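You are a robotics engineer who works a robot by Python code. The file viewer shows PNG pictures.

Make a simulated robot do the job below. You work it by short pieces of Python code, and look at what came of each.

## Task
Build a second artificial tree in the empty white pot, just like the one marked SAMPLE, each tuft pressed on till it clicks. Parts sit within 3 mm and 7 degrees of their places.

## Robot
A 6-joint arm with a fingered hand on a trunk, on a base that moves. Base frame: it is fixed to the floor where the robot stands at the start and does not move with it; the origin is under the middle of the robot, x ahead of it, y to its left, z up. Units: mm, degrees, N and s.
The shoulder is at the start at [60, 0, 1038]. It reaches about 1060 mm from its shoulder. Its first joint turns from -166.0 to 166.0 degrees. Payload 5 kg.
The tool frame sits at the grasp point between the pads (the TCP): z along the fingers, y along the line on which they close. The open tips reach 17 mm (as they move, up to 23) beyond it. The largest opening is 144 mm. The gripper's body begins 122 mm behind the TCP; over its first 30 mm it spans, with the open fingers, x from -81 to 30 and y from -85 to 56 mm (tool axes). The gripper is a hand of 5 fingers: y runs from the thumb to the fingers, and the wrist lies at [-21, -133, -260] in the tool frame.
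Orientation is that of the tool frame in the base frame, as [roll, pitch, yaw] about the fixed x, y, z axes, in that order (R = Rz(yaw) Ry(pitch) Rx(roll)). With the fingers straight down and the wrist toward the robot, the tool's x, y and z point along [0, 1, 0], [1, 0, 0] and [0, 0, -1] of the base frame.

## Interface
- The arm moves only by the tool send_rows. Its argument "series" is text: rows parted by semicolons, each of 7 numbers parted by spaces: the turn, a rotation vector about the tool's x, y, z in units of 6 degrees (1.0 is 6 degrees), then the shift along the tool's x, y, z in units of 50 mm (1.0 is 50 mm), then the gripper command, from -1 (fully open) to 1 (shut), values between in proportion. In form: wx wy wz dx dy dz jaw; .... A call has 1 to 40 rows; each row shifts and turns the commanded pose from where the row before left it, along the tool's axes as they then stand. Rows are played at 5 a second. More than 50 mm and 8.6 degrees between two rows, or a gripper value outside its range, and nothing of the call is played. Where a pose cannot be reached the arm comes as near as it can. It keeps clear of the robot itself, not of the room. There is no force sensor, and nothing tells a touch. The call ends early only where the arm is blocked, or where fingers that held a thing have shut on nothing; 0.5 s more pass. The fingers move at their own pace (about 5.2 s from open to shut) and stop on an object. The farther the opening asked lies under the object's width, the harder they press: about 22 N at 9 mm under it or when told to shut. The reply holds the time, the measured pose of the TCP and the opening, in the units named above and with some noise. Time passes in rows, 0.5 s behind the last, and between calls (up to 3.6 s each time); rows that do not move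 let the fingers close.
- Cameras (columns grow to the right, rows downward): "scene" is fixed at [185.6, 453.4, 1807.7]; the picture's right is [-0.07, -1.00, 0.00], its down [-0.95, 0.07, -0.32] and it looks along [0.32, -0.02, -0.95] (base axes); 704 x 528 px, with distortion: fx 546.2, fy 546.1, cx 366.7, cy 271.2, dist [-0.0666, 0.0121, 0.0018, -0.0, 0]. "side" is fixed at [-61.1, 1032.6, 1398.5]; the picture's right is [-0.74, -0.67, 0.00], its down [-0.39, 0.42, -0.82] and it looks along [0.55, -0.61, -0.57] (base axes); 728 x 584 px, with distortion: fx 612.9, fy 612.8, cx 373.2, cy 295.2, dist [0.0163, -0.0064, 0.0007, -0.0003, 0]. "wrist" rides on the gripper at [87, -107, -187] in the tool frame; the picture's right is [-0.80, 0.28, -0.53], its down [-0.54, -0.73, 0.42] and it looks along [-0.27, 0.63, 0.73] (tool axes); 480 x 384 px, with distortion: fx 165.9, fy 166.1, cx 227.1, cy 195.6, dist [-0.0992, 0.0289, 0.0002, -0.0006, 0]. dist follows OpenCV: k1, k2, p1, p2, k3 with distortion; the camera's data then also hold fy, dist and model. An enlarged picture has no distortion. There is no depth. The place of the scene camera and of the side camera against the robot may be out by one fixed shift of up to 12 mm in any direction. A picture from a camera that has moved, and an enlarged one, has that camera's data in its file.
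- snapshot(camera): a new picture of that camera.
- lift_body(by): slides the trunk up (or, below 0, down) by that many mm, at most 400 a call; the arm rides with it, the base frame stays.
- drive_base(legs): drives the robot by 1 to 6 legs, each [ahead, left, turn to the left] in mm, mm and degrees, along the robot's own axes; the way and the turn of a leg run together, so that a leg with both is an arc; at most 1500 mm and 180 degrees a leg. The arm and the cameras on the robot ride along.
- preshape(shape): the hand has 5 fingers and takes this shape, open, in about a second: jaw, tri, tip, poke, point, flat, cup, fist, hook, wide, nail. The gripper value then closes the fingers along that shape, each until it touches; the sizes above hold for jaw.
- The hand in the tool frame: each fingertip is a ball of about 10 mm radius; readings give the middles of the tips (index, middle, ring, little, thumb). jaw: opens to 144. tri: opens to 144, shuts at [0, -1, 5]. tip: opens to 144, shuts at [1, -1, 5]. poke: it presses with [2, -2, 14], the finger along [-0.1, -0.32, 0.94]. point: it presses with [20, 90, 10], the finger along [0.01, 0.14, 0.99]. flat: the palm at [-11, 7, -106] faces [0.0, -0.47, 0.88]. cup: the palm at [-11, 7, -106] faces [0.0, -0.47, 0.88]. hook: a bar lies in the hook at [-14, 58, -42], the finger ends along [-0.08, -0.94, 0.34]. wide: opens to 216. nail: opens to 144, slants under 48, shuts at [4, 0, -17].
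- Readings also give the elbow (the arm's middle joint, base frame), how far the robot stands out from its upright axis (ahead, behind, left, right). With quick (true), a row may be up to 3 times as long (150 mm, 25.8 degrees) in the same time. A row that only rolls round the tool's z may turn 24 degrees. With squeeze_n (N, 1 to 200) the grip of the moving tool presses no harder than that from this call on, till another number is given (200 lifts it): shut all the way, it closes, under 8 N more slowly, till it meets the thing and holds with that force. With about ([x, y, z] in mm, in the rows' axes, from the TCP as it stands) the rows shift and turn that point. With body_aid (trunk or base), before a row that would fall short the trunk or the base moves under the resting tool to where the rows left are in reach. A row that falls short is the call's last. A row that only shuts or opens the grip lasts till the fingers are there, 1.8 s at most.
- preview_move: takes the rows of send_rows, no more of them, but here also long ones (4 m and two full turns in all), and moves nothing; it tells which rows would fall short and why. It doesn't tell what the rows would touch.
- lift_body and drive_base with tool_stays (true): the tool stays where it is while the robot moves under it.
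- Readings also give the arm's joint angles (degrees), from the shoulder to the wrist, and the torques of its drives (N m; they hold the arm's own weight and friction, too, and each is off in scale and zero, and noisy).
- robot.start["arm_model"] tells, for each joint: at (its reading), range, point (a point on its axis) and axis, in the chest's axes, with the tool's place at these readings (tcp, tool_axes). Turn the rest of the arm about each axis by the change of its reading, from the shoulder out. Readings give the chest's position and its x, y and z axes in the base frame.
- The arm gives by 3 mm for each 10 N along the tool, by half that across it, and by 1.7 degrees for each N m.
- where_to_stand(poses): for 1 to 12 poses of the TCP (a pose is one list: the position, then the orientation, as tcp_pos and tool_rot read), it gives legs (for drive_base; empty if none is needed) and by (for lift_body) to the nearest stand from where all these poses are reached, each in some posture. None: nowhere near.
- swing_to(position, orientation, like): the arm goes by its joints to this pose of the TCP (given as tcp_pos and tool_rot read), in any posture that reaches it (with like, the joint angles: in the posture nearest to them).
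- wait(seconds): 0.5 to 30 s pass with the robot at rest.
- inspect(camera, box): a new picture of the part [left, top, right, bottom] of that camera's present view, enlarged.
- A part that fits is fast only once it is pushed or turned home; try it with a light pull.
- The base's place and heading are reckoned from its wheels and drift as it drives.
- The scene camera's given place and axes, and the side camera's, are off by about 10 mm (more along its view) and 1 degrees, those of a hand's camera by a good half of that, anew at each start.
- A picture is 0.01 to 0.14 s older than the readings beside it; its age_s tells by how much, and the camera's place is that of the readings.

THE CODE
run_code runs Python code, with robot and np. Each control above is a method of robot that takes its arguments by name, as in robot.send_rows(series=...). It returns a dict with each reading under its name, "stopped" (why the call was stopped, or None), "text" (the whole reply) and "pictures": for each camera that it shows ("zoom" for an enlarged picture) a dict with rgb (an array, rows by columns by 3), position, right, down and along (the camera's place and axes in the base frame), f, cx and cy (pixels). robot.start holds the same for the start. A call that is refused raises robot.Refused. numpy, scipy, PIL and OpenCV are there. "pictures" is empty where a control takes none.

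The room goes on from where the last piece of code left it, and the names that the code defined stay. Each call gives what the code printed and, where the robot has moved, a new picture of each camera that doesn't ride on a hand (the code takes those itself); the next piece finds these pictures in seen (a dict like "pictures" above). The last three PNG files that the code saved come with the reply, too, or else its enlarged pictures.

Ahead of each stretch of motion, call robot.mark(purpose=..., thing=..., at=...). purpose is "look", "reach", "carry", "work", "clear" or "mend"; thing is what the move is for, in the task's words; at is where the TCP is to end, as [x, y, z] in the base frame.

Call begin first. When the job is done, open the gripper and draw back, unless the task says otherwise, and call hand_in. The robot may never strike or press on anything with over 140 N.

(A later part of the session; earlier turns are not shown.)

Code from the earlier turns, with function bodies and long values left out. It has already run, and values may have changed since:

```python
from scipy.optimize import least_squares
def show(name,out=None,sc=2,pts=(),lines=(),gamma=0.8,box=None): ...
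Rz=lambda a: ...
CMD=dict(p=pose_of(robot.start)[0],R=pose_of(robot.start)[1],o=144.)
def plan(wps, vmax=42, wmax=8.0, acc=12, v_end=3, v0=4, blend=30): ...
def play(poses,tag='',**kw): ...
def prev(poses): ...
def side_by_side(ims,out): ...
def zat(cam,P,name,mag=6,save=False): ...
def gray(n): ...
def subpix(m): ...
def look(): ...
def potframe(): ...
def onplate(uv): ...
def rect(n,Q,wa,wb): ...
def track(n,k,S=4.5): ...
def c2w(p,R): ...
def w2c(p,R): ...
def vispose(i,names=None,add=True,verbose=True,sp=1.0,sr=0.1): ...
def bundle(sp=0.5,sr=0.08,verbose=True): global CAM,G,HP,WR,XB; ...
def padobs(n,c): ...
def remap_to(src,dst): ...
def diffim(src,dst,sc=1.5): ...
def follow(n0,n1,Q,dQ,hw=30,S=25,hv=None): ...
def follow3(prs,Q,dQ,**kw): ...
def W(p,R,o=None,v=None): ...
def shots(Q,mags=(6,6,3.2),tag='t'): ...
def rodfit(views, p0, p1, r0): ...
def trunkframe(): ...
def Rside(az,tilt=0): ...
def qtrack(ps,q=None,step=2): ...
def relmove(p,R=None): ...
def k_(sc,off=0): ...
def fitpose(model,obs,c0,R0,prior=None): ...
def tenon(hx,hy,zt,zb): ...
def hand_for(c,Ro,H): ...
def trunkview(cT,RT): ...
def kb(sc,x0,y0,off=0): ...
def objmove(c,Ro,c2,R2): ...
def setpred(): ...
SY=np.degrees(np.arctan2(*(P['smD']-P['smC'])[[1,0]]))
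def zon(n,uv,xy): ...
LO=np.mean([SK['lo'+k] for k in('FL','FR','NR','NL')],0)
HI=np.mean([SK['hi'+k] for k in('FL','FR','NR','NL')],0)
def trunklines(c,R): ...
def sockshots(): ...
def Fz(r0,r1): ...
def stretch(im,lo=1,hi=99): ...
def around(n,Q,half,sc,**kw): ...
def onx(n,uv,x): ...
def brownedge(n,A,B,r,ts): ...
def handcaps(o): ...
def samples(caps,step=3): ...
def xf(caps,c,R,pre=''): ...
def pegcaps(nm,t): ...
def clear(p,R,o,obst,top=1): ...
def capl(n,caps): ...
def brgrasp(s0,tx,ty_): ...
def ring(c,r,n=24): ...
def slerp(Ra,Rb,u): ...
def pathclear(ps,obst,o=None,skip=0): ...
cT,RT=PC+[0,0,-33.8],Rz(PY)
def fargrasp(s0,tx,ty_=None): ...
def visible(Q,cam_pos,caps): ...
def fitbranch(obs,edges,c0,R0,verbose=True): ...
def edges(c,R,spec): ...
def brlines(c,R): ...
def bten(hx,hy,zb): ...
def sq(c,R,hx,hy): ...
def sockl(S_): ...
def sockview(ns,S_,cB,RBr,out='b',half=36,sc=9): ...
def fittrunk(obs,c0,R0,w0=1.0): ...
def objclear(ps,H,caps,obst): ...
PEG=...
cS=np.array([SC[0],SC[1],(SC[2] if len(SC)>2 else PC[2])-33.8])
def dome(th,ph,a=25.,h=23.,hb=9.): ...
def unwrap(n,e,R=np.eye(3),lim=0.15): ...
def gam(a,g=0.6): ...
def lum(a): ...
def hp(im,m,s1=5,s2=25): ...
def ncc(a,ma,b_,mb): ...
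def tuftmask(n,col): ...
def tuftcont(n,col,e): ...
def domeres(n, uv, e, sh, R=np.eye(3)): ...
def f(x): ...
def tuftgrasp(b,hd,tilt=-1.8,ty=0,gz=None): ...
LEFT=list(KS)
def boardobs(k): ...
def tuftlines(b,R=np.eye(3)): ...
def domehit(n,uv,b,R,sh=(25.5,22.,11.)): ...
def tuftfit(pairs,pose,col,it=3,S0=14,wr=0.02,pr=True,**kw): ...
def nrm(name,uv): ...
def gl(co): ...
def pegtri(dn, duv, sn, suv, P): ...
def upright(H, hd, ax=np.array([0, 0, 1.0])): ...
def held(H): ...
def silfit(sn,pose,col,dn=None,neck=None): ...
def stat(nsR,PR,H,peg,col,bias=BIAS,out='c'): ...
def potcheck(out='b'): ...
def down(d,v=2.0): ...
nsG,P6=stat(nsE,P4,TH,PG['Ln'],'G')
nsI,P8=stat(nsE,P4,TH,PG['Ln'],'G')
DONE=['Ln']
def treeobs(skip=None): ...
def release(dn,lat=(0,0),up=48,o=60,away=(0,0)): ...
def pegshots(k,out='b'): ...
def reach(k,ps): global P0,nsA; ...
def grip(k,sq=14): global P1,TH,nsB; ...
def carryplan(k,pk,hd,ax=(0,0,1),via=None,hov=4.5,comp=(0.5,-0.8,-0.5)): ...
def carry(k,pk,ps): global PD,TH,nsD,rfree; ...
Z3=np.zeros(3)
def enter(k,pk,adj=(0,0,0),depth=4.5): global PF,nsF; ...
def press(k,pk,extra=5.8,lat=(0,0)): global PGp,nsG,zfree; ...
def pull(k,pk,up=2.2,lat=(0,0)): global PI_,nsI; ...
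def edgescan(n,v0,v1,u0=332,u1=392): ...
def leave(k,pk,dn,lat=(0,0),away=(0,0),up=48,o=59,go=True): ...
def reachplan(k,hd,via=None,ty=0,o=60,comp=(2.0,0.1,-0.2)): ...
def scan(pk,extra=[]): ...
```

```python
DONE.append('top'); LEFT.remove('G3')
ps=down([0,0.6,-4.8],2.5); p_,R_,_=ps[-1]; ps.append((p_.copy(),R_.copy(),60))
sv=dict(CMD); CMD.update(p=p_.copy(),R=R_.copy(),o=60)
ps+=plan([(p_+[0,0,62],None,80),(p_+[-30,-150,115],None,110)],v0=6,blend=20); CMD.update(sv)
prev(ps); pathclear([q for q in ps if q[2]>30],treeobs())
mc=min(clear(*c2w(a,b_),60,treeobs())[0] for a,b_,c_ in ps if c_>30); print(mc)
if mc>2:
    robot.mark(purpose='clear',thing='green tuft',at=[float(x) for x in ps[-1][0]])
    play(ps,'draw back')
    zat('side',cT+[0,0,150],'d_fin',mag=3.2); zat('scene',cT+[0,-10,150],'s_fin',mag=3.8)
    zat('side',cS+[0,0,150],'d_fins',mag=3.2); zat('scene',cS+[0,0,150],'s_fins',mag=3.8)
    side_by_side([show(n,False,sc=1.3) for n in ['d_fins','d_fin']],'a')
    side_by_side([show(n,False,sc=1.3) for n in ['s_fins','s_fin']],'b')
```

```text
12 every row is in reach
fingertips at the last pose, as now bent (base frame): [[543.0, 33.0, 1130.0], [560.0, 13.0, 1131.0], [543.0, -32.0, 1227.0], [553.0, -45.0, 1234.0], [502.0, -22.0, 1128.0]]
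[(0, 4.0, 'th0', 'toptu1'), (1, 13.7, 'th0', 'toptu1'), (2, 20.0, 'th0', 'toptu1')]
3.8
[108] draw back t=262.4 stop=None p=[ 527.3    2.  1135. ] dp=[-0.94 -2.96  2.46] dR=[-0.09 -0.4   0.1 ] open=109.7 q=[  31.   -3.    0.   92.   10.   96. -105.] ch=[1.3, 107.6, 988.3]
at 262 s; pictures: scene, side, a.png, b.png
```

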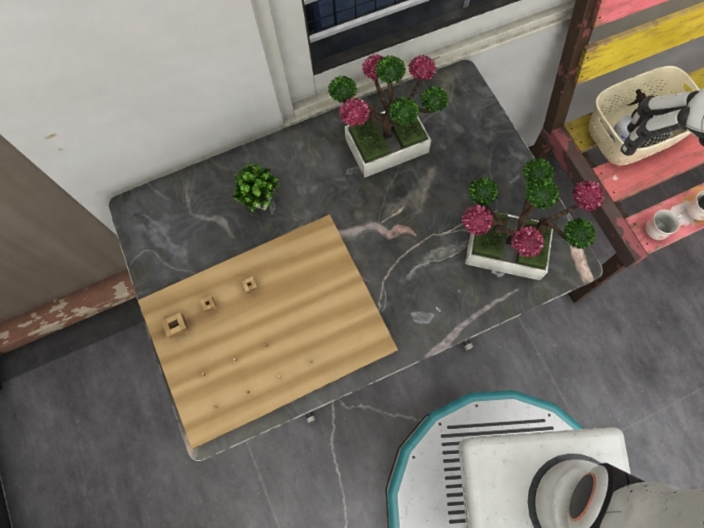

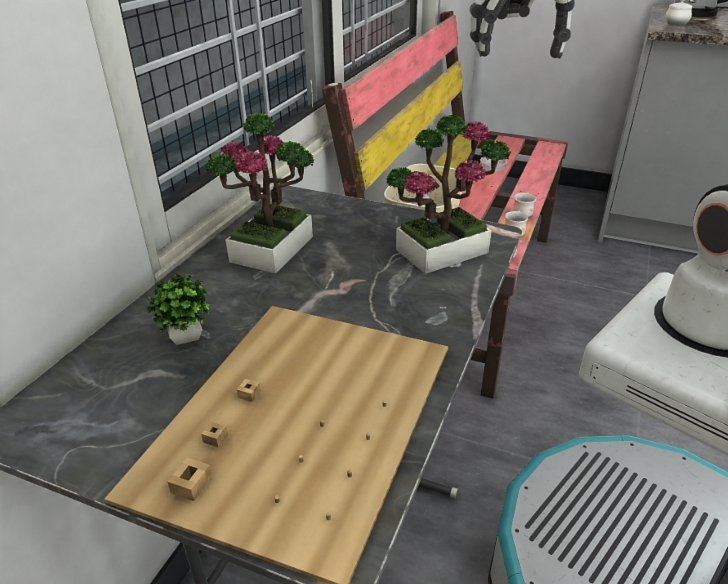

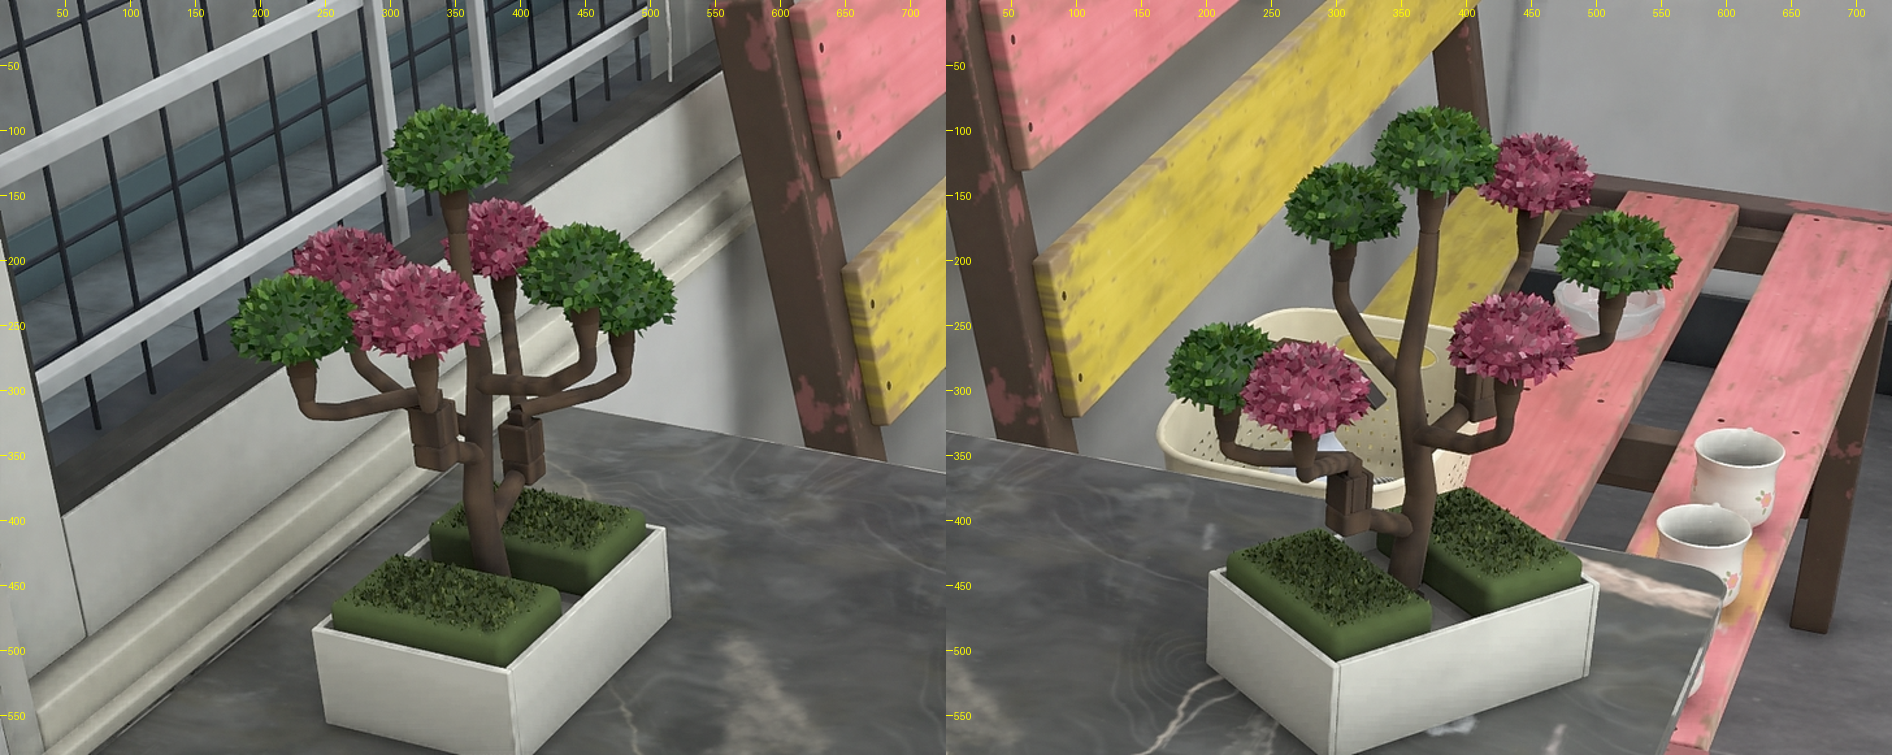

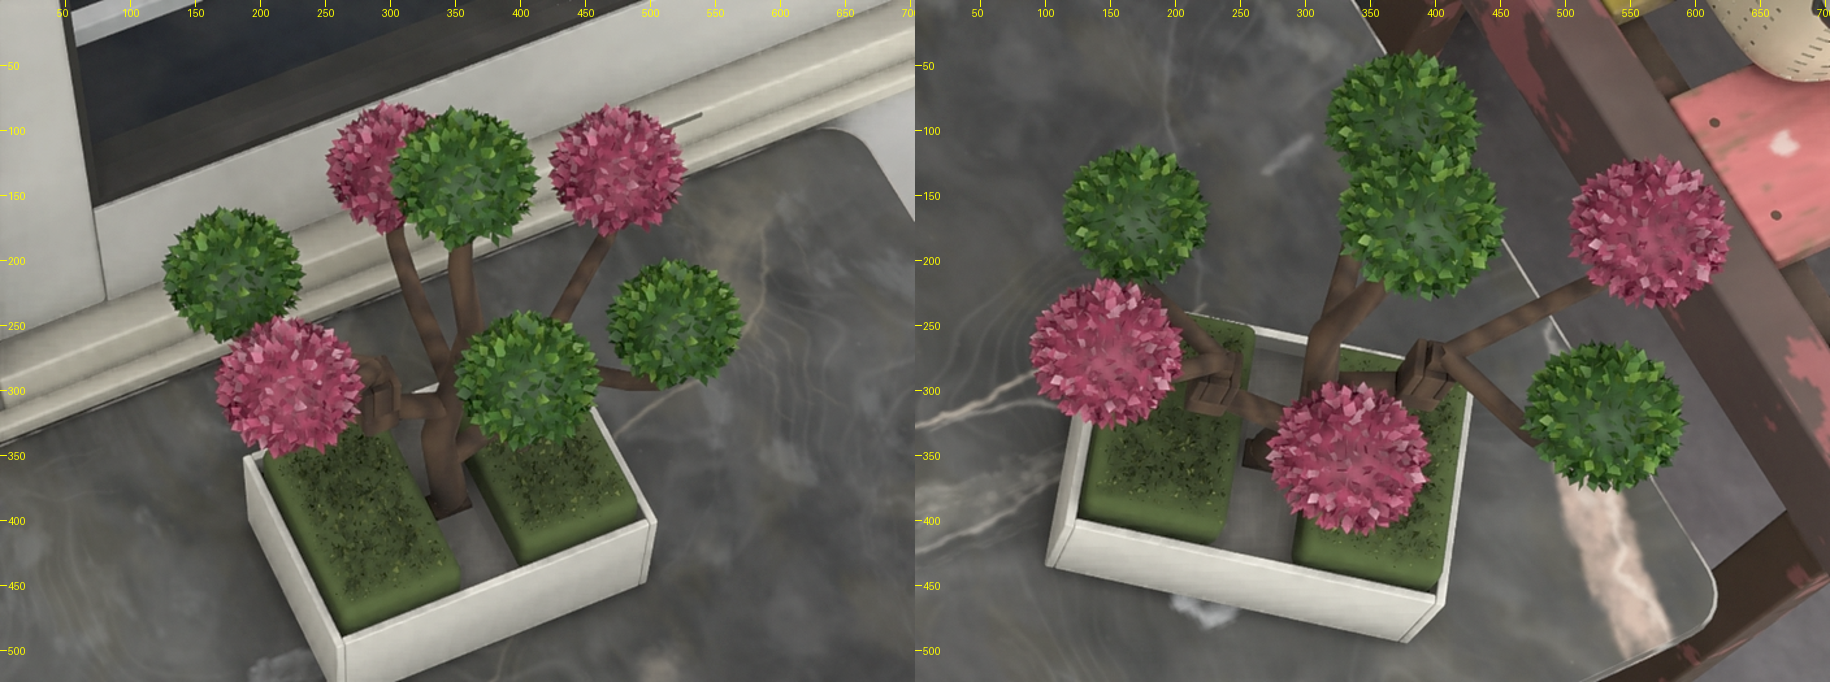

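```python
RS=Rz(SY+180)
LOC={k:RT.T@(PEG[k]-cT) for k in PEG}
COL={'Ln':'G','Lf':'P','tn':'P','Hn':'G','tf':'G','Hf':'P','top':'G'}
SH2=(26.85,26.0,9.0)
res={}
for nm,c,R in [('new',cT,RT),('smp',cS,RS)]:
    E={k:c+R@LOC[k]+[0,0,9] for k in LOC}
    for k in LOC:
        Cs={}
        for cam,pre in [('side','d'),('scene','s')]:
            n='%s_z%s%s'%(pre,nm,k); zat(cam,E[k],n)
            C=tuftcont(n,COL[k],E[k])
            if len(C)==0: continue
            keep=np.abs(domeres(n,C,E[k],SH2))<6
            for j in LOC:
                if j!=k: keep&=domeres(n,C,E[j],SH2)>3
            if keep.sum()>10: Cs[n]=C[keep]
        s=least_squares(lambda x:np.r_[np.concatenate([domeres(n,Cs[n],E[k]+x,SH2) for n in Cs]),0.3*x],Z3,loss='soft_l1')
        res[nm,k]=(R.T@s.x,[len(v) for v in Cs.values()])
for k in LOC:
    d_=res['new',k][0]-res['smp',k][0]; print(k,COL[k],'new',*res['new',k],'sample',*res['smp',k],'diff',d_,round(float(np.linalg.norm(d_)),1))
ims=[]
for nm,c,R in [('smp',cS,RS),('new',cT,RT)]:
    for S_ in (LO,HI):
        n='d_sk'+nm+str(int(S_[2])); zat('side',c+R@S_,n); ims.append(around(n,c+R@S_,55,3.5,gamma=0.55,lines=[l for l in brlines(c+R@(S_-[0,0,17.4]),R if S_[0]>0 else R@Rz(180))]))
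side_by_side(ims,'a'); potcheck('b')
```

```text
Ln G new [ 1.41  0.45 -1.69] [163, 191] sample [-1.3  -0.31  2.17] [131, 238] diff [ 2.71  0.76 -3.86] 4.8
Lf P new [ 0.5  1.8 -0.8] [181, 219] sample [-1.14  0.13  0.53] [109, 232] diff [ 1.64  1.67 -1.33] 2.7
tn P new [-1.23 -0.01 -0.68] [192, 238] sample [-0.31 -0.08 -0.47] [102, 124] diff [-0.92  0.06 -0.21] 0.9
Hn G new [-0.71 -2.4  -1.11] [231, 216] sample [ 0.82 -0.45  1.4 ] [93, 196] diff [-1.54 -1.96 -2.51] 3.5
tf G new [ 1.25 -0.9  -1.11] [201, 125] sample [ 0.5   0.37 -0.78] [87, 173] diff [ 0.76 -1.26 -0.32] 1.5
Hf P new [-0.   -1.78 -0.97] [201, 175] sample [ 1.36 -0.73  1.81] [147, 195] diff [-1.36 -1.05 -2.78] 3.3
top G new [ 0.14  0.11 -0.59] [161, 160] sample [ 0.06  0.03 -0.04] [112, 158] diff [ 0.08  0.08 -0.55] 0.6
at 262 s; pictures: a.png, b.png
```

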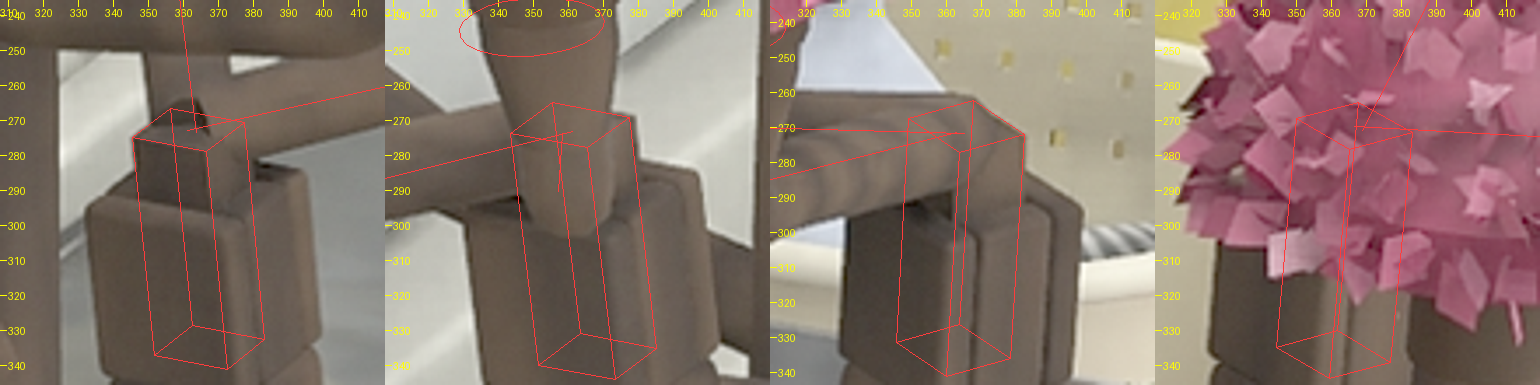

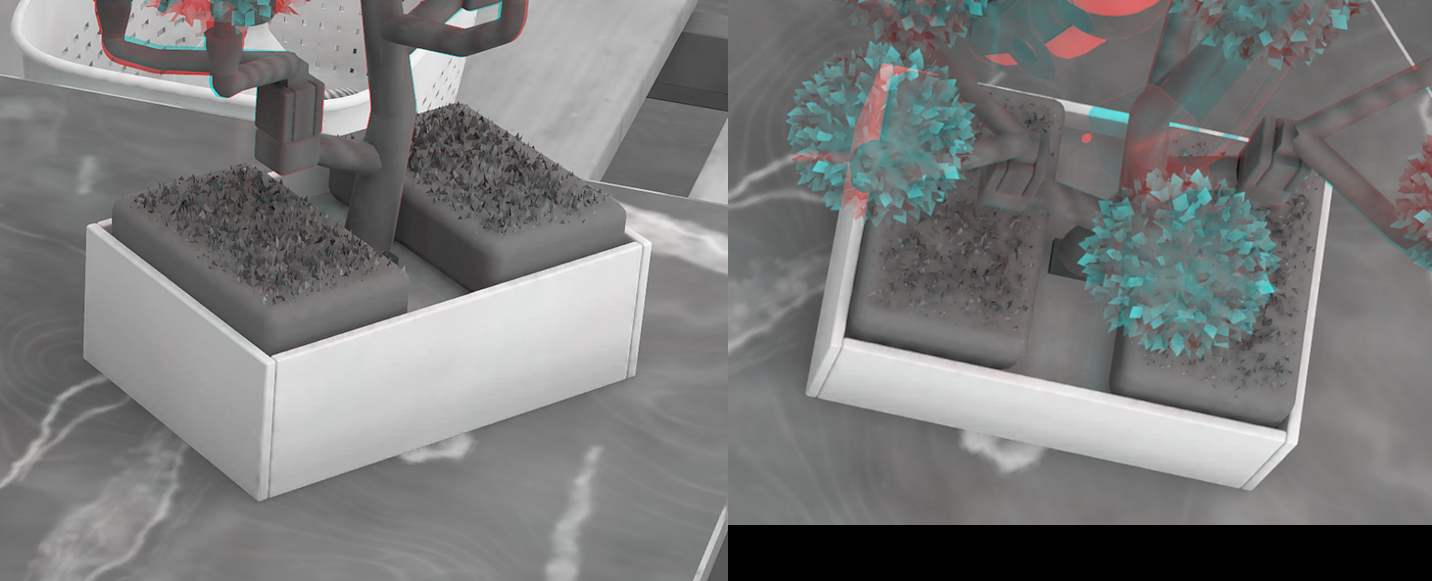

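Request:
hand_in()

```text
Handed in.
```

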